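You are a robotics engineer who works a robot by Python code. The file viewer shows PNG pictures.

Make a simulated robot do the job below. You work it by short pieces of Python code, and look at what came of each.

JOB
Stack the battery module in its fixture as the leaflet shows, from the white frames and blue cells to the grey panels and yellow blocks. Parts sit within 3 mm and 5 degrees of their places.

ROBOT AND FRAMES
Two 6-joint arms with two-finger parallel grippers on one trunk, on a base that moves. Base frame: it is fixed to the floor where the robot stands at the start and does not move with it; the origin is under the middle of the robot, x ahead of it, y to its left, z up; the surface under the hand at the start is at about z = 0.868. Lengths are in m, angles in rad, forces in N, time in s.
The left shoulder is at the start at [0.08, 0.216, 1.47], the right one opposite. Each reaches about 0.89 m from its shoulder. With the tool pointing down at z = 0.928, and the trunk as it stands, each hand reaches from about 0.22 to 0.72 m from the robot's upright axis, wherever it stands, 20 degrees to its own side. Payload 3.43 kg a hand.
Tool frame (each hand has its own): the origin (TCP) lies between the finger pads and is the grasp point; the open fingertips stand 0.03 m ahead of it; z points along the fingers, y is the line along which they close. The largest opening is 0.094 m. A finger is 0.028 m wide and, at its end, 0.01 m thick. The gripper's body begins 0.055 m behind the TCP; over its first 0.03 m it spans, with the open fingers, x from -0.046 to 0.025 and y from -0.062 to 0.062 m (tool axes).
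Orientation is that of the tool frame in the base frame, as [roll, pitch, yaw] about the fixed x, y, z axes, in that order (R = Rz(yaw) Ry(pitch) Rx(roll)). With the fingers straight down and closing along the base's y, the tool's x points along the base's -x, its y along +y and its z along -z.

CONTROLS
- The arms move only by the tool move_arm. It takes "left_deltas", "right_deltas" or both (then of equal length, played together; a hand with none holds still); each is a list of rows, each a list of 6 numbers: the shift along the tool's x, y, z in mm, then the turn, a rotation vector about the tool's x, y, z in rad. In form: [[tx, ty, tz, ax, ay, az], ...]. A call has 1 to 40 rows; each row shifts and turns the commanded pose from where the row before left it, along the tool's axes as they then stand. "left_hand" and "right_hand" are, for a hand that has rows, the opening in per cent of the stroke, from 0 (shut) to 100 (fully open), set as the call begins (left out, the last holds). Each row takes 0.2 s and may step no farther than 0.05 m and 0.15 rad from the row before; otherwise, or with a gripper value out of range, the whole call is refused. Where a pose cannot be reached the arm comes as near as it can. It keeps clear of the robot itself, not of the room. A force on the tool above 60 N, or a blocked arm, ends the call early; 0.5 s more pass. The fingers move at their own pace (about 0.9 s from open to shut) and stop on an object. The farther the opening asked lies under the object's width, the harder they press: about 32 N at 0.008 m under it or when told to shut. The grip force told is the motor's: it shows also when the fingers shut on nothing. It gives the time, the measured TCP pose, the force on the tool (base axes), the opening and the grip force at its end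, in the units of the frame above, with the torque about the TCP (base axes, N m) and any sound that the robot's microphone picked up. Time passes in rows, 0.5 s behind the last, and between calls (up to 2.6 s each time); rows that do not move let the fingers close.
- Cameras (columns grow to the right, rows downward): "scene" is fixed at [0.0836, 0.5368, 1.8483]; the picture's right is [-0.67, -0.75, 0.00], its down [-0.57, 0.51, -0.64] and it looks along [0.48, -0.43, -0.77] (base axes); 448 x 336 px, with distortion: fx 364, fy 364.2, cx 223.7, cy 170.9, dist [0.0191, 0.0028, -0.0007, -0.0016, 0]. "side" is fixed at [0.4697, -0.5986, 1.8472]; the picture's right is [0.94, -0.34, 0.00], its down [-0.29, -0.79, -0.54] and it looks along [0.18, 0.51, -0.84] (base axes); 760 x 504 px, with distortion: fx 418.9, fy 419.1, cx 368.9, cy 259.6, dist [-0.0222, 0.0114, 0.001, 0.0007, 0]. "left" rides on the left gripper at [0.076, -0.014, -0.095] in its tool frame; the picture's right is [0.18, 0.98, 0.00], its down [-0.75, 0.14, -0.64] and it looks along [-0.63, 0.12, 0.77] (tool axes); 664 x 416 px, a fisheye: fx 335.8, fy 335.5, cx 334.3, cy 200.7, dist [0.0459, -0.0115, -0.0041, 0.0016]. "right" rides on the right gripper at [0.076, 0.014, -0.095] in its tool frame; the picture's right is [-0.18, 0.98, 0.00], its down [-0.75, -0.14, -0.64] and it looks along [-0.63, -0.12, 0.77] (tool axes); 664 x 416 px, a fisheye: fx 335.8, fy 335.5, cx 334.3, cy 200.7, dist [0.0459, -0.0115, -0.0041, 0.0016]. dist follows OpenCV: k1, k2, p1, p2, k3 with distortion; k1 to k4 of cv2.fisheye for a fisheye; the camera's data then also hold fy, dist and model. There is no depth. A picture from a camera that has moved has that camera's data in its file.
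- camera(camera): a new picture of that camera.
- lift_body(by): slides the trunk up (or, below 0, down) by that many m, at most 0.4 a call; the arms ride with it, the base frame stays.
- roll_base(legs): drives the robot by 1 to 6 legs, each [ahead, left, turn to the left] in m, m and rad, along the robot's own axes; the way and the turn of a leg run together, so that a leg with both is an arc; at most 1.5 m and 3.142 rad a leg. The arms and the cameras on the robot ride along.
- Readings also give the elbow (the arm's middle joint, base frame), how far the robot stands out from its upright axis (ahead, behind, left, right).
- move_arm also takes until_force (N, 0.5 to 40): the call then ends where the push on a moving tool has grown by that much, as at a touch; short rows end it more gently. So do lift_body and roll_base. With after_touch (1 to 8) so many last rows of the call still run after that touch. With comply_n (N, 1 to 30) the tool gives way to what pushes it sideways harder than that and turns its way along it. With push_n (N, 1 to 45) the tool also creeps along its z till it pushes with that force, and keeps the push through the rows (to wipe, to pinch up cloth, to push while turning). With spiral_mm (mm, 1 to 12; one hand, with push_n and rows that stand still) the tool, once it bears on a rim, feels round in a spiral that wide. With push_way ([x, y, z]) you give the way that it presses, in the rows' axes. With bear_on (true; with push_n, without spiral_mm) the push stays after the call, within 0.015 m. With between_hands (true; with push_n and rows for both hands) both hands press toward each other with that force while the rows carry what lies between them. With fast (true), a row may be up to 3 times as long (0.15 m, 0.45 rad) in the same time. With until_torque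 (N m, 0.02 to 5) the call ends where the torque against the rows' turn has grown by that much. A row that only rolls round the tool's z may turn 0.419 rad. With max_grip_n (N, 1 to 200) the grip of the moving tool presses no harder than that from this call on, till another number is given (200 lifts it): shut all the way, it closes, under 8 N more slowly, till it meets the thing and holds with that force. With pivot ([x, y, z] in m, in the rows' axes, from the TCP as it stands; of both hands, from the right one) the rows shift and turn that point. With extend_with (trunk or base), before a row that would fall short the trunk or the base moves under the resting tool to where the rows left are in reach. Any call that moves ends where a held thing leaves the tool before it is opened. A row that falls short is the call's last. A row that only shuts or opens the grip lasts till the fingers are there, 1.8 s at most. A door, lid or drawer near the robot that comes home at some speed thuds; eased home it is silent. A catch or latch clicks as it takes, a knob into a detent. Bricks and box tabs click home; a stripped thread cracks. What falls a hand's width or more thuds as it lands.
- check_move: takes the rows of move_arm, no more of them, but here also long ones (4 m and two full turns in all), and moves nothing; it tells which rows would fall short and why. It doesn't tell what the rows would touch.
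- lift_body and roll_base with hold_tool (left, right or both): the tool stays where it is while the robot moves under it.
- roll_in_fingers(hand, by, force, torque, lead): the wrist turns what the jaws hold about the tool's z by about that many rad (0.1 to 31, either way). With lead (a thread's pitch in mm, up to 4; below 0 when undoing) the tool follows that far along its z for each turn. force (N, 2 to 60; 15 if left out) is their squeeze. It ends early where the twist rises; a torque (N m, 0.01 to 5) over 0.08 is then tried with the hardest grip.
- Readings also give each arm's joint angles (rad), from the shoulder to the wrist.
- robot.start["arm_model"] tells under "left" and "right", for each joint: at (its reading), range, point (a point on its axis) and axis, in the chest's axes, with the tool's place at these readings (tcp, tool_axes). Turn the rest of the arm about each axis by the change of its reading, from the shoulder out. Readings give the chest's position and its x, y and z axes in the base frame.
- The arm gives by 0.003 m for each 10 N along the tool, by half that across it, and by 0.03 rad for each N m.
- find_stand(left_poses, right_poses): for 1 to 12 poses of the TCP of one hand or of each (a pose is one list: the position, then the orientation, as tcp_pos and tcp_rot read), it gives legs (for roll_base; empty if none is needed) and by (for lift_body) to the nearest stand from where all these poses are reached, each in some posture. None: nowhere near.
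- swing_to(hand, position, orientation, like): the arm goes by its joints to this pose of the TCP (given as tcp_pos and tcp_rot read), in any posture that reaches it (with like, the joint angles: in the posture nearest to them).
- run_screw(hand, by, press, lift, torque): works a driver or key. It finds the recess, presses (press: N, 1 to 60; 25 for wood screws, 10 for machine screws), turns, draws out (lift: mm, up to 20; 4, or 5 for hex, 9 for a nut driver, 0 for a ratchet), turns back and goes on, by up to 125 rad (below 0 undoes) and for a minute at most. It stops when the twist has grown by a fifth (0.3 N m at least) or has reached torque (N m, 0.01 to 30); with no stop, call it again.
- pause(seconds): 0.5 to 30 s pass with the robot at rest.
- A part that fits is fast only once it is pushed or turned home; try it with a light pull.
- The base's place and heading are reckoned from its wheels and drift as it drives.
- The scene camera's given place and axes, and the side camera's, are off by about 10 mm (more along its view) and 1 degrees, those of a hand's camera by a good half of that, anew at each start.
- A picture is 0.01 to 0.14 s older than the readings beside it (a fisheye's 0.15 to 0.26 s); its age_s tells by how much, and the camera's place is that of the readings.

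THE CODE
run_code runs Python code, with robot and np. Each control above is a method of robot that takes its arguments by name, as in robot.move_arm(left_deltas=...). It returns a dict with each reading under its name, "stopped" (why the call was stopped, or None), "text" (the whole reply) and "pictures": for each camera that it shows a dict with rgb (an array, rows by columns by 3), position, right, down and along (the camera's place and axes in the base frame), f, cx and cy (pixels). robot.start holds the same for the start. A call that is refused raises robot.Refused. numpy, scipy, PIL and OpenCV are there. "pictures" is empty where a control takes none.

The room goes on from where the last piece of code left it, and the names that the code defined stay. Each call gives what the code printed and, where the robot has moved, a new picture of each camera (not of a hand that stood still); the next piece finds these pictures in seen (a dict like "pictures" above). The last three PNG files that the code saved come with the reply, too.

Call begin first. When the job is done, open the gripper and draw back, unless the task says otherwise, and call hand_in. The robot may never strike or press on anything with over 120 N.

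Request:
begin()

```text
The code runs in /workdir/runs/start0.
t: 0.0
left_tcp_pos: [0.3898, 0.6266, 0.9995]
left_tcp_rot: [3.141, 0.0, -3.141]
left_force: [0.0, 0.1, -0.3]
left_wrist_torque: [-0.03, -0.01, 0.03]
left_finger_gap: 0.0941
left_finger_force: 0.0
left_joint angles: [0.925, 0.469, 0.0, 1.349, 0.0, -1.819, -0.925]
left_elbow: [0.1962, 0.3731, 1.165]
right_tcp_pos: [0.6183, -0.1769, 1.0903]
right_tcp_rot: [3.141, 0.002, -3.14]
right_force: [0.2, -0.7, 0.3]
right_wrist_torque: [0.0, -0.02, 0.02]
right_finger_gap: 0.0942
right_finger_force: 0.1
right_joint angles: [-0.073, 0.607, 0.0, 1.405, 0.0, -2.011, 0.073]
right_elbow: [0.3155, -0.1962, 1.1917]
trunk travel left (down, up): [-0.801, 0.039]
robot x, y, heading: [0.0046, 0.0015, -0.003]
stands out: [0.665, 0.332, 0.688, 0.304]
chest position: [-0.0011, -0.0008, 1.4696]
chest axes: [[1.0, 0.0, -0.0002], [0.0, 1.0, -0.0001], [0.0002, 0.0001, 1.0]]
at 0 s; pictures: scene, right, left, side
```

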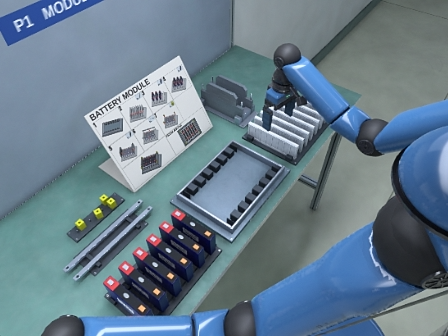

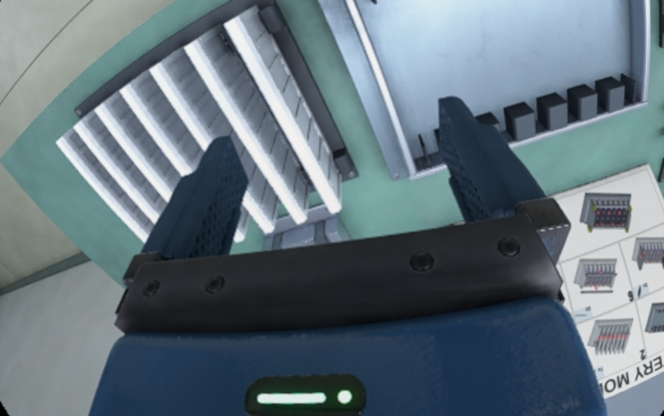

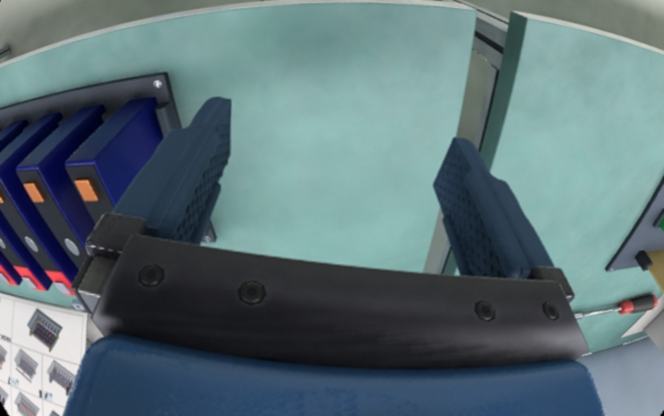

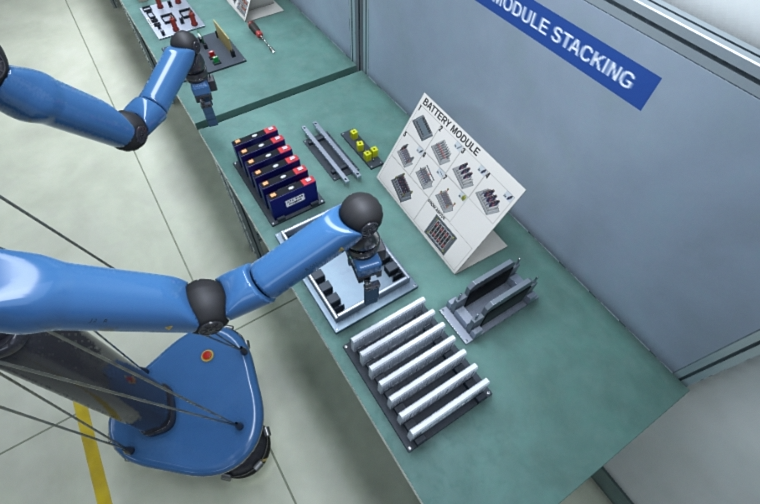

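```python
import cv2, os, json
from PIL import Image
print(os.getcwd())
s=robot.start
for k,v in s.items():
    if k not in('pictures','text'): print(k,v)
for k,p in s['pictures'].items():
    print(k,{a:(b if a!='rgb' else b.shape) for a,b in p.items()})
def save(img,name,scale=1,box=None):
    if box is not None:
        img=img[box[1]:box[3],box[0]:box[2]]
    if scale!=1: img=cv2.resize(img,None,fx=scale,fy=scale,interpolation=cv2.INTER_CUBIC)
    Image.fromarray(img).save(name)
P=s['pictures']
save(P['scene']['rgb'],'a.png',3)
save(P['side']['rgb'],'b.png',3,(220,70,560,460))
```

```text
/workdir/runs/start0
stopped None
t 0.0
left_tcp_pos [0.3898, 0.6266, 0.9995]
left_tcp_rot [3.141, 0.0, -3.141]
left_force [0.0, 0.1, -0.3]
left_wrist_torque [-0.03, -0.01, 0.03]
left_finger_gap 0.0941
left_finger_force 0.0
left_joint angles [0.925, 0.469, 0.0, 1.349, 0.0, -1.819, -0.925]
left_elbow [0.1962, 0.3731, 1.165]
right_tcp_pos [0.6183, -0.1769, 1.0903]
right_tcp_rot [3.141, 0.002, -3.14]
right_force [0.2, -0.7, 0.3]
right_wrist_torque [0.0, -0.02, 0.02]
right_finger_gap 0.0942
right_finger_force 0.1
right_joint angles [-0.073, 0.607, 0.0, 1.405, 0.0, -2.011, 0.073]
right_elbow [0.3155, -0.1962, 1.1917]
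trunk travel left (down, up) [-0.801, 0.039]
robot x, y, heading [0.0046, 0.0015, -0.003]
stands out [0.665, 0.332, 0.688, 0.304]
chest position [-0.0011, -0.0008, 1.4696]
chest axes [[1.0, 0.0, -0.0002], [0.0, 1.0, -0.0001], [0.0002, 0.0001, 1.0]]
arm_model {'left': {'at': [0.92468, 0.46932, 0.0, 1.34896, 0.0, -1.81828, -0.9245], 'range': [[-1.8675, 1.8675], [-1.15192, 2.16421], [0.0, 0.0], [0.03491, 2.56563], [-2.86234, 2.86234], [-2.00713, 2.00713], [-3.00197, 3.00197]], 'point': [[0.0796, 0.2155, 0.1021], [0.0796, 0.2155, 0.0003], [0.1093, 0.2548, -0.0967], [0.1983, 0.3727, -0.3062], [0.2631, 0.4586, -0.3172], [0.3891, 0.6258, -0.2642], [0.3892, 0.6258, -0.3342]], 'axis': [[-0.0002, -0.0001, 1.0], [0.7984, -0.6022, 0.0001], [0.0, 0.0, 0.0], [0.7984, -0.6022, 0.0001], [-0.5837, -0.774, -0.2452], [0.7984, -0.6021, 0.0001], [-0.0002, -0.0001, 1.0]], 'slides': [False, False, False, False, False, False, False], 'tcp': [0.3892, 0.6258, -0.4692], 'tool_axes': [[-1.0, 0.0, -0.0002], [0.0, 1.0, 0.0001], [0.0002, 0.0001, -1.0]]}, 'right': {'at': [-0.07278, 0.60685, 0.0, 1.40516, 0.0, -2.0101, 0.07278], 'range': [[-1.8675, 1.8675], [-1.15192, 2.16421], [0.0, 0.0], [0.03491, 2.56563], [-2.86234, 2.86234], [-2.00713, 2.00713], [-3.00197, 3.00197]], 'point': [[0.0796, -0.2158, 0.1021], [0.0796, -0.2158, 0.0002], [0.1415, -0.2113, -0.0891], [0.3162, -0.1985, -0.2764], [0.4236, -0.1907, -0.2664], [0.6183, -0.1765, -0.1741], [0.6184, -0.1765, -0.2441]], 'axis': [[0.0002, 0.0001, -1.0], [0.0727, -0.9974, -0.0001], [0.0, 0.0, 0.0], [0.0727, -0.9974, -0.0001], [0.9017, 0.0657, 0.4273], [0.0727, -0.9974, 0.0], [0.0023, 0.0002, -1.0]], 'slides': [False, False, False, False, False, False, False], 'tcp': [0.6188, -0.1764, -0.3791], 'tool_axes': [[-1.0, 0.0001, -0.0023], [0.0001, 1.0, 0.0002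], [0.0023, 0.0002, -1.0]]}}
scene {'position': array([0.0836, 0.5368, 1.8483]), 'right': array([-0.667 , -0.7451,  0.    ]), 'down': array([-0.5734,  0.5133, -0.6385]), 'along': array([ 0.4757, -0.4259, -0.7696]), 'f': 364.0, 'cx': 223.7, 'cy': 170.9, 'fy': 364.2, 'dist': array([ 0.0191,  0.0028, -0.0007, -0.0016,  0.    ]), 'model': 'radial', 'age_s': 0.089, 'rgb': (336, 448, 3)}
right {'position': array([ 0.5426, -0.1613,  1.1848]), 'right': array([ 1.831e-01,  9.831e-01, -3.000e-04]), 'down': array([ 0.7523, -0.14  ,  0.6437]), 'along': array([ 0.6328, -0.118 , -0.7653]), 'f': 335.8, 'cx': 334.3, 'cy': 200.7, 'fy': 335.5, 'dist': array([ 0.0459, -0.0115, -0.0041,  0.0016]), 'model': 'fisheye', 'age_s': 0.186, 'rgb': (416, 664, 3)}
left {'position': array([0.3132, 0.6109, 1.0948]), 'right': array([-0.1849,  0.9827,  0.0011]), 'down': array([0.7531, 0.141 , 0.6427]), 'along': array([ 0.6314,  0.1197, -0.7662]), 'f': 335.8, 'cx': 334.3, 'cy': 200.7, 'fy': 335.5, 'dist': array([ 0.0459, -0.0115, -0.0041,  0.0016]), 'model': 'fisheye', 'age_s': 0.246, 'rgb': (416, 664, 3)}
side {'position': array([ 0.4697, -0.5986,  1.8472]), 'right': array([ 0.9404, -0.3402,  0.    ]), 'down': array([-0.2862, -0.7911, -0.5406]), 'along': array([ 0.1839,  0.5084, -0.8413]), 'f': 418.9, 'cx': 368.9, 'cy': 259.6, 'fy': 419.1, 'dist': array([-0.0222,  0.0114,  0.001 ,  0.0007,  0.    ]), 'model': 'radial', 'age_s': 0.04, 'rgb': (504, 760, 3)}
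at 0 s; pictures: a.png, b.png
```

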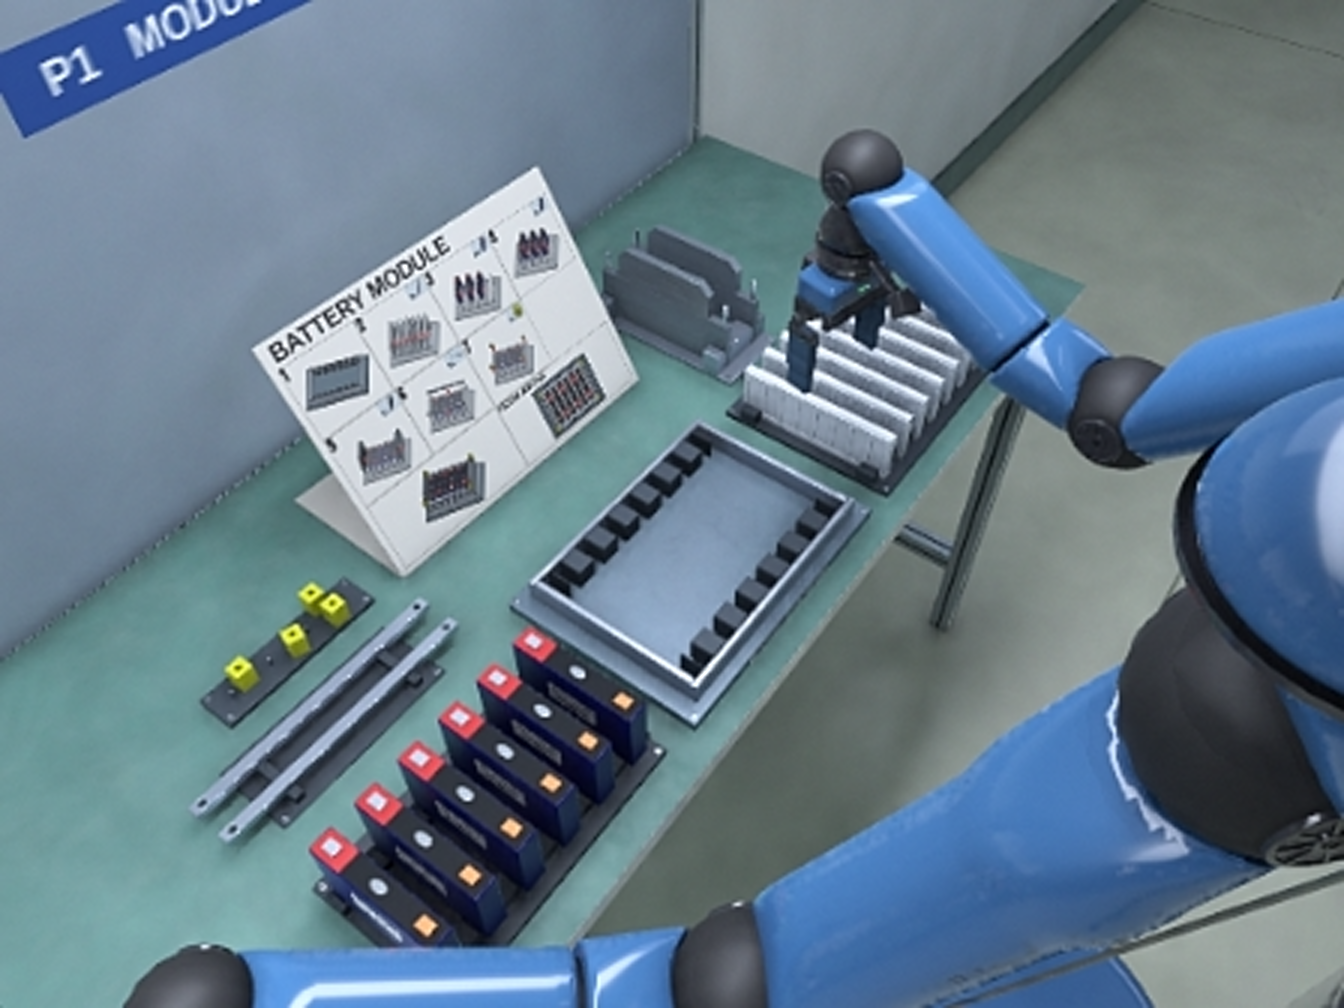

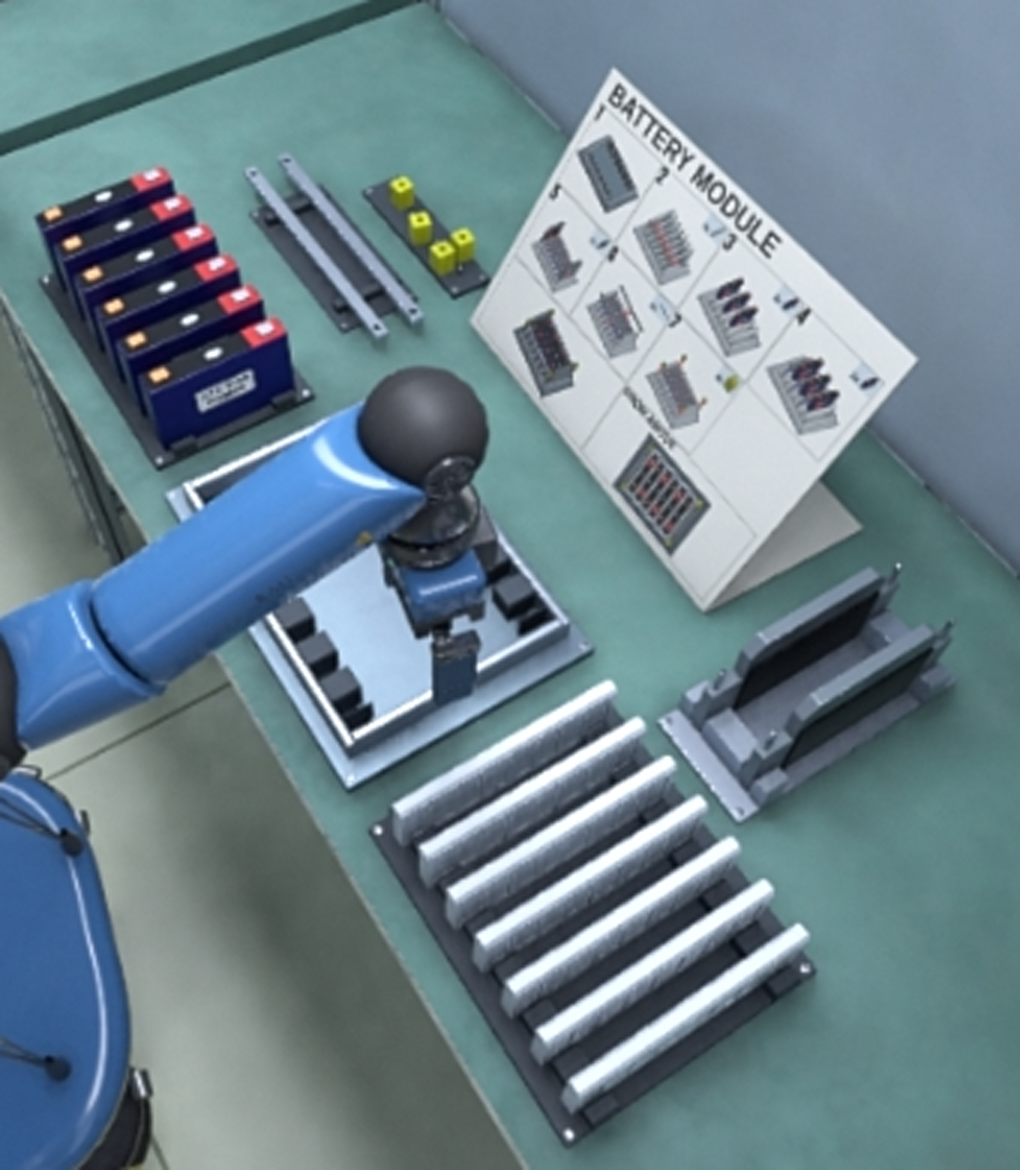

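```python
from scipy.spatial.transform import Rotation as Rot
np.set_printoptions(precision=4,suppress=True,linewidth=160)
def Kof(p): return np.array([[p['f'],0,p['cx']],[0,p['fy'],p['cy']],[0,0,1.]])
def Rc(p): return np.array([p['right'],p['down'],p['along']]).T
def ray(p,uv):
    uv=np.array(uv,float).reshape(-1,1,2)
    if p['model']=='fisheye': n=cv2.fisheye.undistortPoints(uv,Kof(p),np.array(p['dist'],float))
    else: n=cv2.undistortPoints(uv,Kof(p),np.array(p['dist'],float))
    n=n.reshape(-1,2); d=np.c_[n,np.ones(len(n))]@Rc(p).T
    return d/np.linalg.norm(d,axis=1,keepdims=True)
def onz(p,uv,z):
    d=ray(p,uv); t=(z-p['position'][2])/d[:,2]
    return np.squeeze(p['position']+d*t[:,None])
def proj(p,X):
    X=np.array(X,float); sh=X.shape
    c=(X.reshape(-1,3)-p['position'])@Rc(p)
    if p['model']=='fisheye':
        r=np.hypot(c[:,0],c[:,1]); th=np.arctan2(r,c[:,2]); k=p['dist']
        td=th*(1+k[0]*th**2+k[1]*th**4+k[2]*th**6+k[3]*th**8)
        s=td/np.maximum(r,1e-12); u=c[:,0]*s; v=c[:,1]*s
    else:
        x=c[:,0]/c[:,2]; y=c[:,1]/c[:,2]; k=p['dist']; r2=x*x+y*y
        f=1+k[0]*r2+k[1]*r2**2+k[4]*r2**3
        u=x*f+2*k[2]*x*y+k[3]*(r2+2*x*x); v=y*f+k[2]*(r2+2*y*y)+2*k[3]*x*y
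    return np.c_[p['f']*u+p['cx'],p['fy']*v+p['cy']].reshape(sh[:-1]+(2,))
def tri(obs):
    A=np.zeros((3,3));b=np.zeros(3)
    for p,uv in obs:
        d=ray(p,uv)[0]; M=np.eye(3)-np.outer(d,d); A+=M; b+=M@p['position']
    X=np.linalg.solve(A,b)
    return X,[np.round(proj(p,X)-uv,1) for p,uv in obs]
sc=P['scene'];sd=P['side']
A=lambda u,v:(u/3-1/3,v/3-1/3)
B=lambda u,v:(220+u/3-1/3,70+v/3-1/3)
for n,a,b in [('leaf TL',A(253,348),B(614,68)),('leaf TR',A(539,167),B(917,358)),('leaf BL',A(403,576),B(472,322)),('leaf BR',A(639,380),B(704,609)),
 ('fix near right',A(868,511),B(349,788)),('fix near left',A(696,724),B(165,497)),('yellow',A(238,668),B(401,185)),('cell red',A(533,640),B(264,330)),('cell orange',A(622,701),B(158,375)),('frame0 near',A(893,438),B(397,810)),('frame0 far',A(748,367),B(611,685)),
 ('rail',A(199,807),B(286,160)),('rail',A(419,606),B(415,313)),('pin',A(755,282),B(772,738))]:
    print(n,*tri([(sc,a),(sd,b)]))
```

```text
leaf TL [0.9587 0.3022 1.1266] [array([0.1, 0.1]), array([ 0.1, -0.1])]
leaf TR [ 1.0327 -0.1018  1.1212] [array([-0.4, -0.6]), array([-0.7,  0.8])]
leaf BL [0.816  0.2776 0.8713] [array([0.7, 0.6]), array([ 0.6, -0.7])]
leaf BR [ 0.8884 -0.1253  0.8661] [array([-0.1, -0.1]), array([-0.2,  0.2])]
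fix near right [ 0.5364 -0.1802  0.8673] [array([1. , 0.5]), array([ 1.1, -1. ])]
fix near left [0.4607 0.1612 0.8753] [array([1.5, 0.9]), array([ 1.4, -1.2])]
yellow [0.8034 0.4712 0.9041] [array([0.9, 0.7]), array([ 0.6, -0.8])]
cell red [0.5948 0.2517 0.9664] [array([1.5, 1.1]), array([ 1.3, -1.3])]
cell orange [0.4874 0.2307 0.966 ] [array([1.7, 1.1]), array([ 1.5, -1.3])]
frame0 near [ 0.5612 -0.2376  0.9312] [array([0.9, 0.5]), array([ 1.1, -0.9])]
frame0 far [ 0.7593 -0.1953  0.9322] [array([0.5, 0.4]), array([ 0.6, -0.6])]
rail [0.6971 0.5677 0.8949] [array([1.2, 0.9]), array([ 0.8, -0.9])]
rail [0.7571 0.292  0.8908] [array([0.6, 0.5]), array([ 0.5, -0.6])]
pin [ 0.8487 -0.2921  0.9587] [array([0.2, 0.2]), array([ 0.3, -0.4])]
at 0 s; pictures: none, as the robot has not moved
```

```python
LAST=dict(robot.start)
def upd(r):
    for k,v in r.items():
        if k not in('pictures',): LAST[k]=v
    return r
def pose(h):
    return np.array(LAST[h+'_tcp_pos']),Rot.from_euler('xyz',LAST[h+'_tcp_rot']).as_matrix()
def Rz(a): return Rot.from_euler('z',a).as_matrix()
def Ry(a): return Rot.from_euler('y',a).as_matrix()
def Rx(a): return Rot.from_euler('x',a).as_matrix()
DOWN=np.diag([-1.,1,-1])
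def Rtool(yaw,pitch=0,roll=0): return Rz(yaw)@Ry(-pitch)@Rx(roll)@DOWN
def ortho(p,c,psi,size,z,res=0.001):
    # top-down view: up = forward (psi), left = left
    nu,nv=int(size[1]/res),int(size[0]/res)
    f=np.array([np.cos(psi),np.sin(psi),0]); l=np.array([-np.sin(psi),np.cos(psi),0])
    U,V=np.meshgrid(np.arange(nu),np.arange(nv))
    X=np.array([c[0],c[1],z])+((nv/2-V)*res)[...,None]*f+((nu/2-U)*res)[...,None]*l
    m=proj(p,X).astype(np.float32)
    return cv2.remap(p['rgb'],m[...,0],m[...,1],cv2.INTER_CUBIC)
im=ortho(sd,(0.6,0.1),0,(1.2,1.5),0.868)
for x in np.arange(0,1.21,0.1):
    v=int(600-(x-0.6)*1000); cv2.line(im,(0,v),(1500,v),(255,255,0),1); cv2.putText(im,'%.1f'%x,(2,v-2),0,0.6,(255,0,0),2)
for y in np.arange(-0.6,0.81,0.1):
    u=int(750-(y-0.1)*1000); cv2.line(im,(u,0),(u,1200),(255,255,0),1); cv2.putText(im,'%.1f'%y,(u,20),0,0.6,(255,0,0),2)
save(im,'a.png')
r=robot.check_move(left_deltas=[[0,0,-60,0,0,0]])
print(r['text'])
```

```text
every row is in reach
at 0 s; pictures: scene, side, a.png
```

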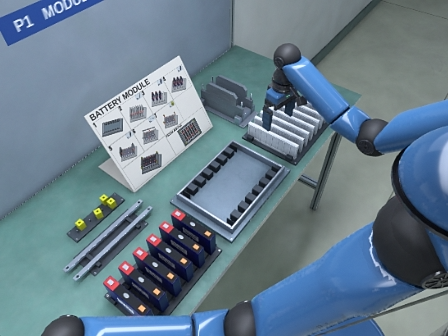

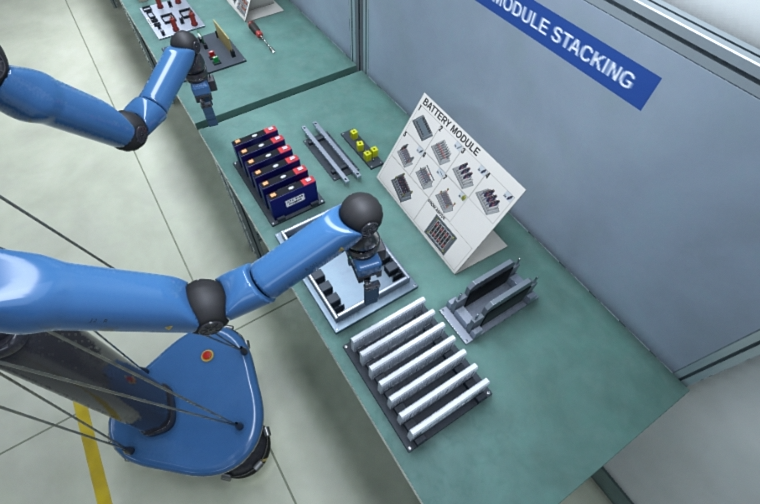

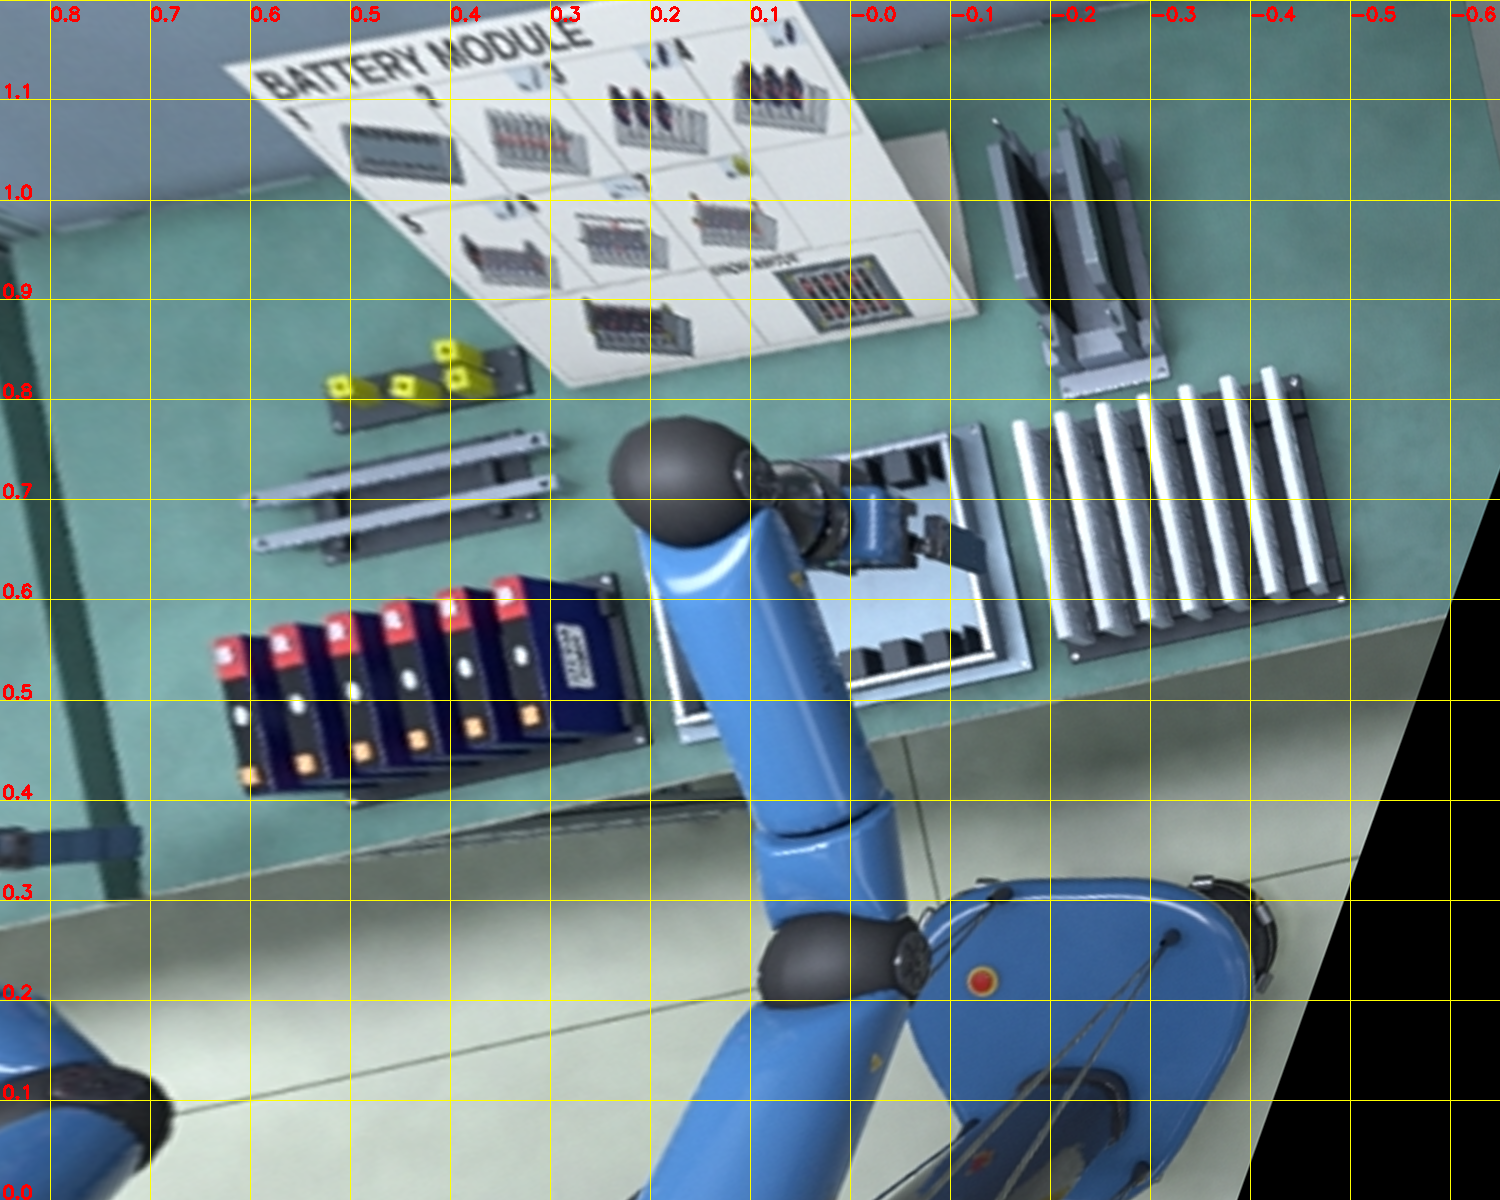

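```python
from scipy.optimize import least_squares
AM=robot.start['arm_model']
def fk(h,q):
    m=AM[h]; T=np.eye(4); pts=[]
    for i in range(7):
        ax=np.array(m['axis'][i]); pt=np.array(m['point'][i])
        pts.append(T[:3,:3]@pt+T[:3,3])
        if np.linalg.norm(ax)<.5: continue
        R=Rot.from_rotvec(ax/np.linalg.norm(ax)*(q[i]-m['at'][i])).as_matrix()
        Ti=np.eye(4);Ti[:3,:3]=R;Ti[:3,3]=pt-R@pt; T=T@Ti
    return T[:3,:3]@np.array(m['tcp'])+T[:3,3],T[:3,:3]@np.array(m['tool_axes']).T,pts
IDX=[0,1,3,4,5,6]
def ikc(h,p,R,q0=None):
    m=AM[h]; rg=np.array(m['range'])[IDX]
    q0=np.array(m['at'] if q0 is None else q0)
    def f(x):
        q=np.zeros(7);q[IDX]=x; a,b,_=fk(h,q)
        return np.r_[a-p,0.2*Rot.from_matrix(b@R.T).as_rotvec()]
    r=least_squares(f,np.clip(q0[IDX],rg[:,0]+1e-3,rg[:,1]-1e-3),bounds=(rg[:,0],rg[:,1]))
    q=np.zeros(7);q[IDX]=r.x
    return q,np.linalg.norm(r.fun)
for d in np.arange(0.1,0.7,0.05):
    ok=[dz for dz in np.arange(-0.9,-0.2,0.01) if ikc('right',np.array([0.0796+d,-0.2158,dz]),DOWN)[1]<5e-4]
    print('%.2f'%d,(round(min(ok)+1.47,2),round(max(ok)+1.47,2)) if ok else None)
```

```text
0.10 (np.float64(0.59), np.float64(1.01))
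0.15 (np.float64(0.6), np.float64(1.03))
0.20 (np.float64(0.62), np.float64(1.01))
0.25 (np.float64(0.63), np.float64(1.0))
0.30 (np.float64(0.65), np.float64(1.0))
0.35 (np.float64(0.68), np.float64(1.0))
0.40 (np.float64(0.71), np.float64(1.01))
0.45 (np.float64(0.75), np.float64(1.03))
0.50 (np.float64(0.8), np.float64(1.05))
0.55 (np.float64(0.86), np.float64(1.09))
0.60 (np.float64(0.94), np.float64(1.15))
0.65 (np.float64(1.05), np.float64(1.25))
at 0 s; pictures: none, as the robot has not moved
```

```python
def brief(r,h):
    s=f"t={r['t']} {h} pos={r[h+'_tcp_pos']} rot={r[h+'_tcp_rot']} F={r[h+'_force']} T={r[h+'_wrist_torque']} gap={r[h+'_finger_gap']} gf={r[h+'_finger_force']} q={r[h+'_joint angles']} chestz={r['chest position'][2]}"
    if r.get('stopped'): s+=' STOPPED: '+str(r['stopped'])
    for k in r:
        if 'sound' in k or 'heard' in k: s+=f' {k}={r[k]}'
    print(s)
def mkrows(p0,R0,wps,step=0.03,astep=0.12):
    rows=[]
    for p1,R1 in wps:
        p1=np.array(p1,float); R1=R0 if R1 is None else R1
        rv=Rot.from_matrix(R0.T@R1).as_rotvec()
        n=max(1,int(np.ceil(np.linalg.norm(p1-p0)/step-1e-6)),int(np.ceil(np.linalg.norm(rv)/astep-1e-6)))
        R=R0
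        for i in range(n):
            rows.append(list(R.T@(p1-p0)/n*1000)+list(rv/n)); R=R@Rot.from_rotvec(rv/n).as_matrix()
        p0,R0=p1,R1
    return [[float(x) for x in r] for r in rows]
r=upd(robot.lift_body(by=0.038)); print(r['text'])
p,R=pose('left')
rows=mkrows(p,R,[(p+[0,0,0.05],None)])
r=upd(robot.move_arm(left_deltas=rows)); print(r['text']); print(r.keys(), r['pictures'].keys())
```

```text
t: 1.1
left_tcp_pos: [0.3896, 0.626, 1.0371]
left_tcp_rot: [3.141, -0.002, -3.141]
left_force: [-0.9, -0.5, 0.7]
left_wrist_torque: [0.04, 0.01, 0.0]
left_finger_gap: 0.0941
left_finger_force: 0.0
left_joint angles: [0.925, 0.469, 0.0, 1.354, 0.0, -1.826, -0.925]
left_elbow: [0.2004, 0.3747, 1.2005]
right_tcp_pos: [0.6188, -0.1774, 1.1283]
right_tcp_rot: [3.141, 0.002, -3.14]
right_force: [0.9, 0.1, 0.5]
right_wrist_torque: [-0.01, 0.01, 0.01]
right_finger_gap: 0.0942
right_finger_force: 0.1
right_joint angles: [-0.073, 0.609, 0.0, 1.408, 0.0, -2.018, 0.073]
right_elbow: [0.317, -0.1978, 1.2293]
trunk travel left (down, up): [-0.839, 0.001]
robot x, y, heading: [0.0046, 0.0015, -0.003]
stands out: [0.666, 0.332, 0.688, 0.304]
chest position: [0.0004, 0.0003, 1.505]
chest axes: [[1.0, 0.0, -0.0007], [0.0, 1.0, -0.0002], [0.0007, 0.0002, 1.0]]
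t: 2.0
left_tcp_pos: [0.3884, 0.6274, 1.0881]
left_tcp_rot: [3.139, 0.0, -3.141]
left_force: [0.2, 0.1, -0.3]
left_wrist_torque: [-0.03, 0.02, 0.0]
left_finger_gap: 0.0941
left_finger_force: 0.1
left_joint angles: [0.929, 0.499, 0.0, 1.466, 0.0, -1.965, -0.929]
left_elbow: [0.2037, 0.3808, 1.207]
right_tcp_pos: [0.6186, -0.1775, 1.1287]
right_tcp_rot: [3.141, 0.002, -3.14]
right_force: [0.4, -0.3, -0.4]
right_wrist_torque: [0.02, -0.01, -0.02]
right_finger_gap: 0.0942
right_finger_force: 0.1
right_joint angles: [-0.073, 0.609, 0.0, 1.408, 0.0, -2.018, 0.073]
right_elbow: [0.317, -0.1978, 1.2293]
left joints allow a turn about the tool's z of: [1.92, -3.84]
trunk travel left (down, up): [-0.839, 0.001]
robot x, y, heading: [0.0046, 0.0015, -0.003]
stands out: [0.665, 0.332, 0.689, 0.304]
chest position: [-0.0, 0.0001, 1.505]
chest axes: [[1.0, 0.0, -0.0004], [0.0, 1.0, -0.0001], [0.0004, 0.0001, 1.0]]
dict_keys(['stopped', 'text', 't', 'left_tcp_pos', 'left_tcp_rot', 'left_force', 'left_wrist_torque', 'left_finger_gap', 'left_finger_force', 'left_joint angles', 'left_elbow', 'right_tcp_pos', 'right_tcp_rot', 'right_force', 'right_wrist_torque', 'right_finger_gap', 'right_finger_force', 'right_joint angles', 'right_elbow', "left joints allow a turn about the tool's z of", 'trunk travel left (down, up)', 'robot x, y, heading', 'stands out', 'chest position', 'chest axes', 'pictures']) dict_keys([])
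at 2 s; pictures: scene, right, left, side
```

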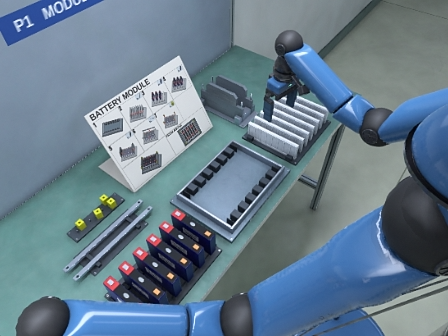

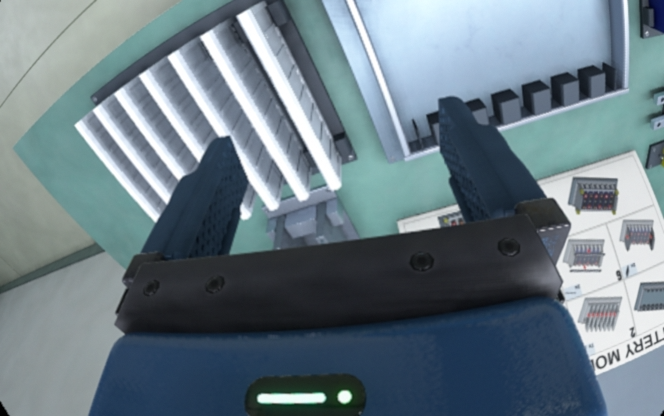

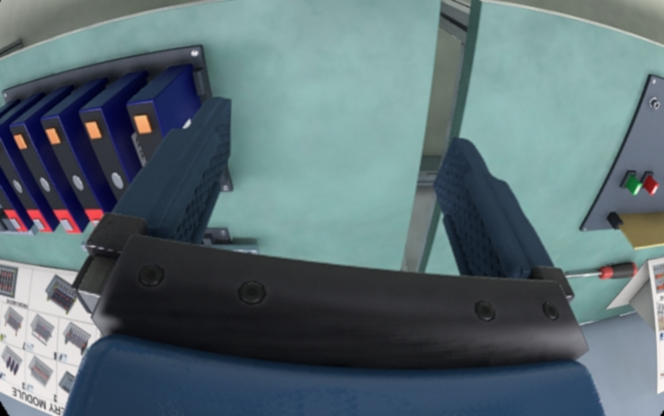

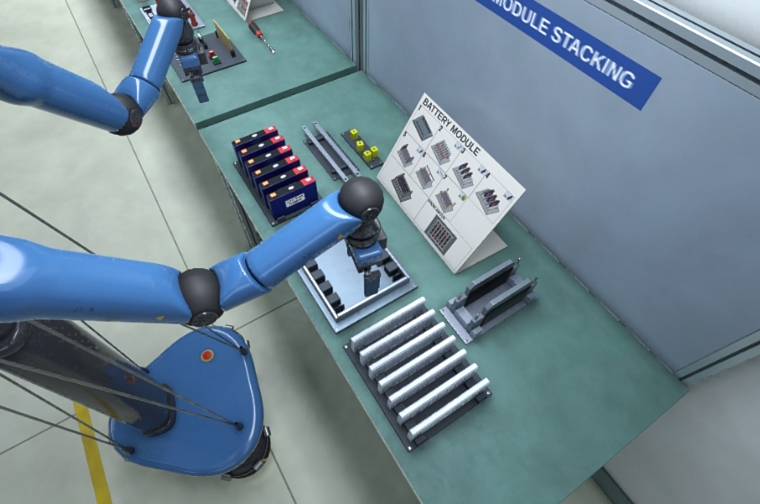

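```python
r=upd(robot.roll_base(legs=[[0.165,-0.08,0],[0,0,0.217]])); print(r['text'])
```

```text
t: 5.6
left_tcp_pos: [0.4142, 0.6167, 1.0878]
left_tcp_rot: [-3.141, 0.0, -2.93]
left_force: [0.5, 1.3, -0.2]
left_wrist_torque: [0.01, 0.0, -0.02]
left_finger_gap: 0.0941
left_finger_force: 0.1
left_joint angles: [0.929, 0.501, 0.0, 1.464, 0.0, -1.965, -0.929]
left_elbow: [0.2872, 0.3337, 1.2049]
right_tcp_pos: [0.8094, -0.1207, 1.1284]
right_tcp_rot: [-3.139, 0.002, -2.931]
right_force: [0.0, 0.2, 0.1]
right_wrist_torque: [0.03, -0.03, 0.0]
right_finger_gap: 0.0942
right_finger_force: 0.1
right_joint angles: [-0.073, 0.609, 0.0, 1.41, 0.0, -2.018, 0.073]
right_elbow: [0.5186, -0.2092, 1.2301]
trunk travel left (down, up): [-0.836, 0.004]
robot x, y, heading: [0.1657, -0.0796, 0.212]
stands out: [0.665, 0.395, 0.69, 0.369]
chest position: [0.1664, -0.0782, 1.505]
chest axes: [[0.9778, 0.2095, -0.0001], [-0.2095, 0.9778, -0.0008], [-0.0001, 0.0008, 1.0]]
at 6 s; pictures: scene, right, left, side
```

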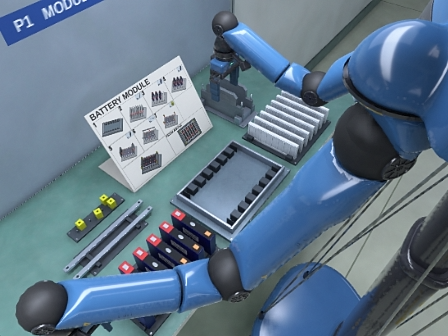

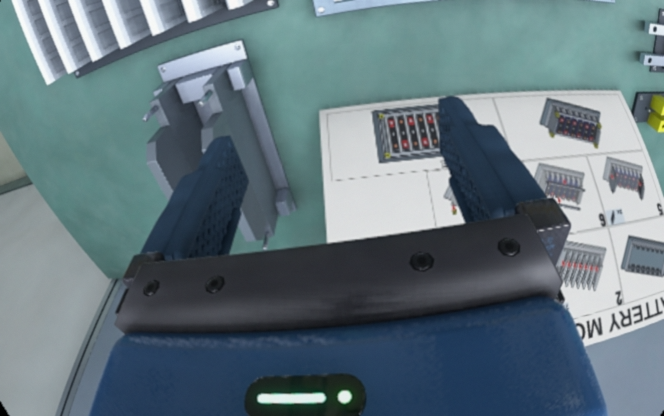

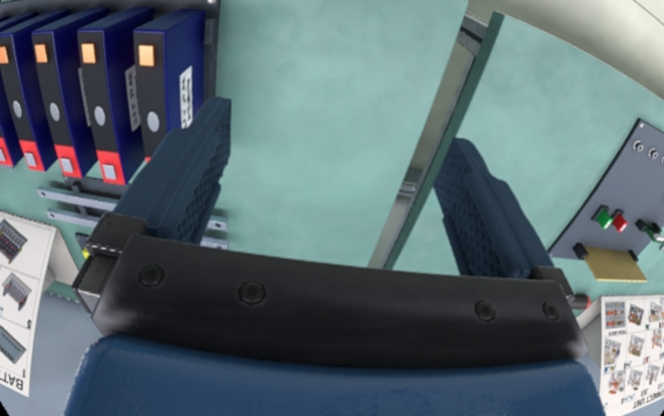

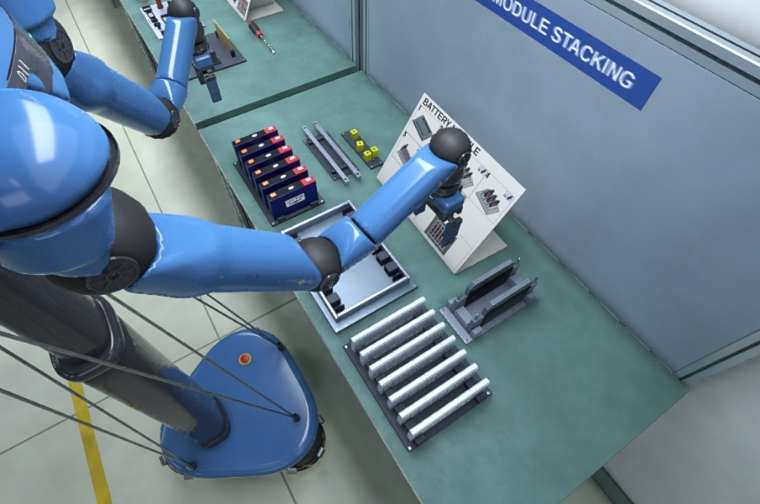

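```python
PSI=0.214
RW=Rz(PSI)
def toW(X): return np.array(X)@RW
def frW(X): return np.array(X)@RW.T
def poseW(h):
    p,R=pose(h); return toW(p),RW.T@R
def camW(p):
    q=dict(p)
    for k in('position','right','down','along'): q[k]=toW(p[k])
    return q
def ypr(R):
    # yaw, pitch(forward), roll of R=Rtool(yaw,pitch,roll)
    e=Rot.from_matrix(R@DOWN).as_euler('ZYX'); return np.array([e[0],-e[1],e[2]])
def show(h,r=None):
    r=LAST if r is None else r
    p,R=poseW(h)
    s=f"t={r['t']} {h[0]} W={p} ypr={np.degrees(ypr(R)).round(2)} F={toW(r[h+'_force']).round(1)} T={toW(r[h+'_wrist_torque']).round(2)} gap={r[h+'_finger_gap']} gf={r[h+'_finger_force']} q={r[h+'_joint angles']} cz={r['chest position'][2]}"
    if r.get('stopped'): s+=' STOPPED: '+str(r['stopped'])
    known=('t:','left_','right_','left joints','right joints','trunk travel','robot x','stands out','chest ')
    ex=[l for l in r.get('text','').split('\n') if l and not l.startswith(known)]
    if ex: s+=' | '+' | '.join(ex)
    print(s)
def go(h,wps,step=0.03,astep=0.12,hand=None,quiet=False,check=True,hold=0,**kw):
    p,R=poseW(h)
    rows=mkrows(p,R,wps,step,astep)+[[0.]*6]*hold
    if check:
        c=robot.check_move(**{h+'_deltas':rows[:40]})
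        if 'every row is in reach' not in c['text']:
            print('NOT MOVED:',c['text']); raise RuntimeError('reach')
    for i in range(0,len(rows),40):
        a={h+'_deltas':rows[i:i+40]}
        if hand is not None: a[h+'_hand']=hand
        r=upd(robot.move_arm(**a,**kw))
        if r['stopped']: break
    if not quiet or r['stopped']: show(h,r)
    return r
PICS={}
def snap(h,name=None):
    r=robot.camera(camera=h); 
    p=camW(r['pictures'][h])
    if h in('left','right'):
        for k in r:
            if k!='pictures' and k in LAST and k not in('text','stopped'): LAST[k]=r[k]
        p['tool']=poseW(h); p['hand']=h
    if name: PICS[name]=p
    return p
LF=toW([[0.9587,0.3022,1.1266],[1.0327,-0.1018,1.1212],[0.816,0.2776,0.8713],[0.8884,-0.1253,0.8661]])
print(LF)
Lc=LF.mean(0); Lr=(LF[1]+LF[3]-LF[0]-LF[2]); Lr/=np.linalg.norm(Lr); Ld=(LF[2]+LF[3]-LF[0]-LF[1]); Ld/=np.linalg.norm(Ld); Ln=np.cross(Ld,Lr); Ln/=np.linalg.norm(Ln)
print(Lc,Lr,Ld,Ln)
def plane(p,c,r,d,w,hh,res):
    nu,nv=int(w/res),int(hh/res); U,V=np.meshgrid(np.arange(nu),np.arange(nv))
    X=np.array(c)+((U-nu/2)*res)[...,None]*np.array(r)+((V-nv/2)*res)[...,None]*np.array(d)
    m=proj(p,X).astype(np.float32); return cv2.remap(p['rgb'],m[...,0],m[...,1],cv2.INTER_CUBIC)
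CAMP={'left':np.array([0.076,-0.014,-0.095]),'right':np.array([0.076,0.014,-0.095])}
def lookpose(h,X,R,dist,ang=25):
    a=np.radians(ang); d=np.array([-np.sin(a),-CAMP[h][1]/0.13,np.cos(a)]); d/=np.linalg.norm(d)
    return np.array(X)-R@(d*dist+CAMP[h])
R=Rtool(0,np.radians(50))
p=lookpose('right',Lc,R,0.33); print(p,(p-Lc)@Ln)
show('right')
go('right',[(p,R)])
c=snap('right','leaf0')
save(plane(c,Lc,Lr,Ld,0.45,0.33,0.0004),'a.png')
```

```text
[[ 1.001   0.0917  1.1266]
 [ 0.9875 -0.3188  1.1212]
 [ 0.8563  0.098   0.8713]
 [ 0.8415 -0.3111  0.8661]]
[ 0.9216 -0.1101  0.9963] [-0.0345 -0.9993 -0.0129] [-0.4947  0.0237 -0.8687] [-0.8684  0.0236  0.4952]
[ 0.7263 -0.0887  1.0784] 0.2107529357751681
t=5.6 r W=[ 0.7653 -0.2898  1.1284] ypr=[-0.2   0.11 -0.15] F=[0.  0.2 0.1] T=[ 0.02 -0.04  0.  ] gap=0.0942 gf=0.1 q=[-0.073, 0.609, 0.0, 1.41, 0.0, -2.018, 0.073] cz=1.505
t=7.7 r W=[ 0.7238 -0.0873  1.0808] ypr=[-0.48 49.96  0.44] F=[-0.8  0.3 -0.2] T=[0.02 0.02 0.06] gap=0.0942 gf=0.1 q=[-0.616, 0.185, 0.0, 1.682, -0.503, -1.145, 0.653] cz=1.5052
at 8 s; pictures: scene, right, side, a.png
```

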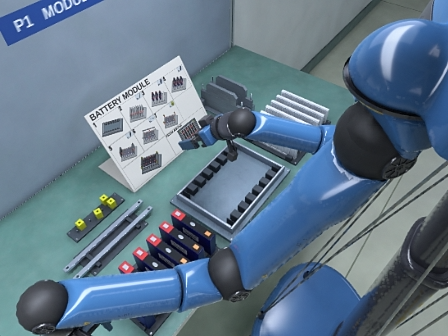

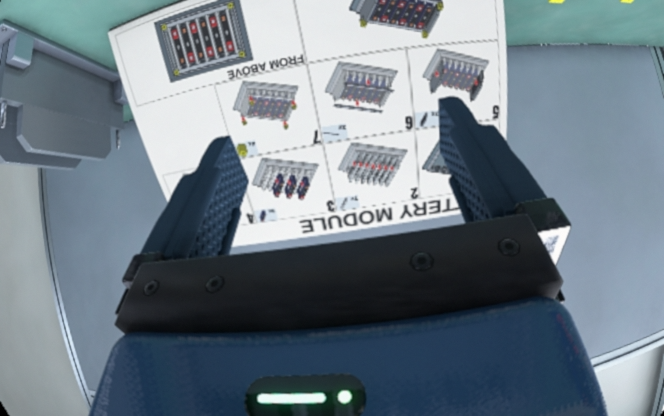

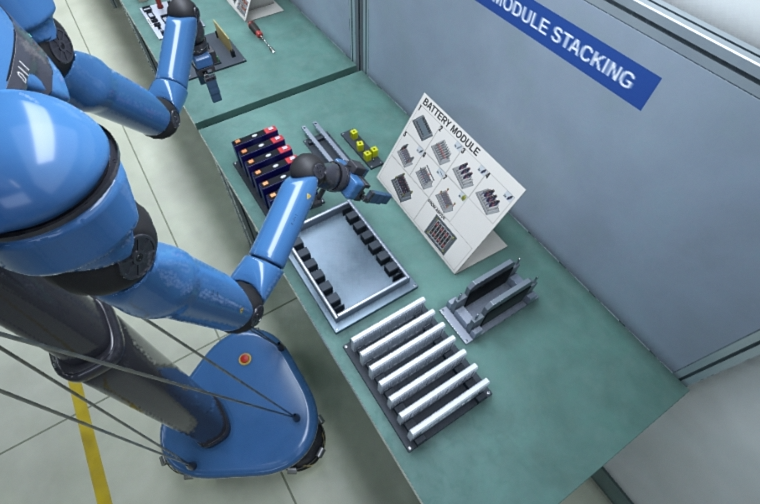

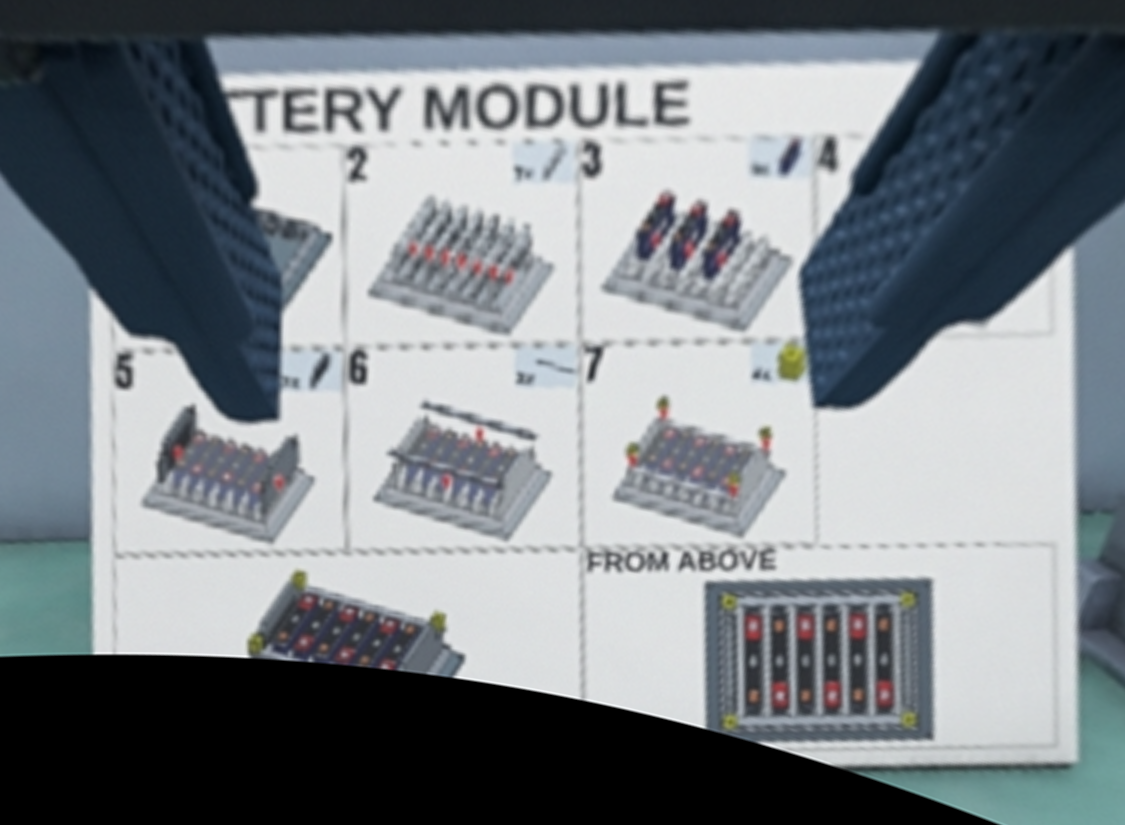

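```python
PN={'1':(-0.133,-0.067),'2':(-0.04,-0.067),'3':(0.054,-0.068),'4':(0.149,-0.07),'5':(-0.133,0.015),'6':(-0.04,0.014),'7':(0.054,0.013),'fin':(-0.085,0.095),'top':(0.103,0.097)}
R=Rtool(0,np.radians(38))
LI={}
for k in ['top','7','4','3','2','6','fin','5','1']:
    X=Lc+PN[k][0]*Lr+PN[k][1]*Ld
    p=lookpose('right',X,R,0.188)
    try:
        go('right',[(p,R)],until_force=None) if False else go('right',[(p,R)],hold=2)
    except RuntimeError: continue
    c=snap('right','leaf'+k)
    LI[k]=plane(c,X,Lr,Ld,0.11,0.095,0.00016)
def grid(ims,n):
    h=max(i.shape[0] for i in ims); w=max(i.shape[1] for i in ims)
    ims=[np.pad(i,((0,h-i.shape[0]),(0,w-i.shape[1]),(0,0))) for i in ims]
    while len(ims)%n: ims.append(np.zeros_like(ims[0]))
    return np.vstack([np.hstack(ims[i:i+n]) for i in range(0,len(ims),n)])
save(grid([LI[k] for k in ['1','2','3','4'] if k in LI],2),'a.png')
save(grid([LI[k] for k in ['5','6','7','fin'] if k in LI],2),'b.png')
save(LI['top'],'c.png',1.5)
```

```text
t=9.9 r W=[ 0.823 -0.206  0.966] ypr=[ 0.26 37.99  0.03] F=[0.3 0.  0.5] T=[ 0.02  0.01 -0.03] gap=0.0942 gf=0.0 q=[-0.253, 0.391, 0.0, 1.119, -0.195, -0.871, 0.323] cz=1.5046
t=11.1 r W=[ 0.866  -0.1577  1.0393] ypr=[-0.25 37.87 -0.03] F=[ 0.  -0.3  0.2] T=[-0.03 -0.03  0.02] gap=0.0942 gf=0.1 q=[-0.323, 0.559, 0.0, 1.08, -0.232, -1.014, 0.384] cz=1.5045
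t=13.0 r W=[ 0.9047 -0.2559  1.115 ] ypr=[ 0.21 37.87 -0.03] F=[-1.2 -0.4  0.1] T=[-0.02 -0.01  0.  ] gap=0.0942 gf=0.0 q=[-0.131, 0.618, 0.0, 1.21, -0.08, -1.171, 0.129] cz=1.5045
t=14.6 r W=[ 0.9058 -0.1602  1.1084] ypr=[-0.14 38.22  0.44] F=[-0.3 -0.3 -0.1] T=[0.02 0.01 0.01] gap=0.0942 gf=0.0 q=[-0.298, 0.688, 0.0, 1.066, -0.197, -1.114, 0.321] cz=1.5045
t=16.2 r W=[ 0.9061 -0.062   1.1147] ypr=[-0.14 38.16 -0.26] F=[-0.2  0.1  0.4] T=[ 0.01 -0.02  0.  ] gap=0.0942 gf=0.2 q=[-0.452, 0.846, 0.0, 0.782, -0.323, -1.037, 0.532] cz=1.5046
t=17.5 r W=[ 0.8691 -0.0647  1.0367] ypr=[ 0.44 38.27 -0.32] F=[-0.7 -0.4 -0.5] T=[ 0.01 -0.    0.  ] gap=0.0942 gf=0.2 q=[-0.475, 0.719, 0.0, 0.785, -0.36, -0.923, 0.599] cz=1.5045
t=18.7 r W=[ 0.8272 -0.0168  0.9749] ypr=[ 0.15 37.93  0.26] F=[-0.3 -0.1  0.8] T=[ 0.01 -0.02 -0.01] gap=0.0942 gf=0.1 q=[-0.579, 0.752, 0.0, 0.524, -0.501, -0.759, 0.85] cz=1.5048
NOT MOVED: right hand would fall short: row 2, 3, 4 (row 2: the arm is stretched; short by 0.008 m and 0.0 rad; the last pose is in reach with the trunk moved by -0.05 m; with extend_with the robot looks for a place from which the rows are in reach)
NOT MOVED: right hand would fall short: row 4, 5, 6 (row 4: the arm is stretched; short by 0.029 m and 0.0 rad; the last pose is in reach with the trunk moved by -0.1 m; with extend_with the robot looks for a place from which the rows are in reach)
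at 19 s; pictures: scene, right, side, a.png, b.png, c.png
```

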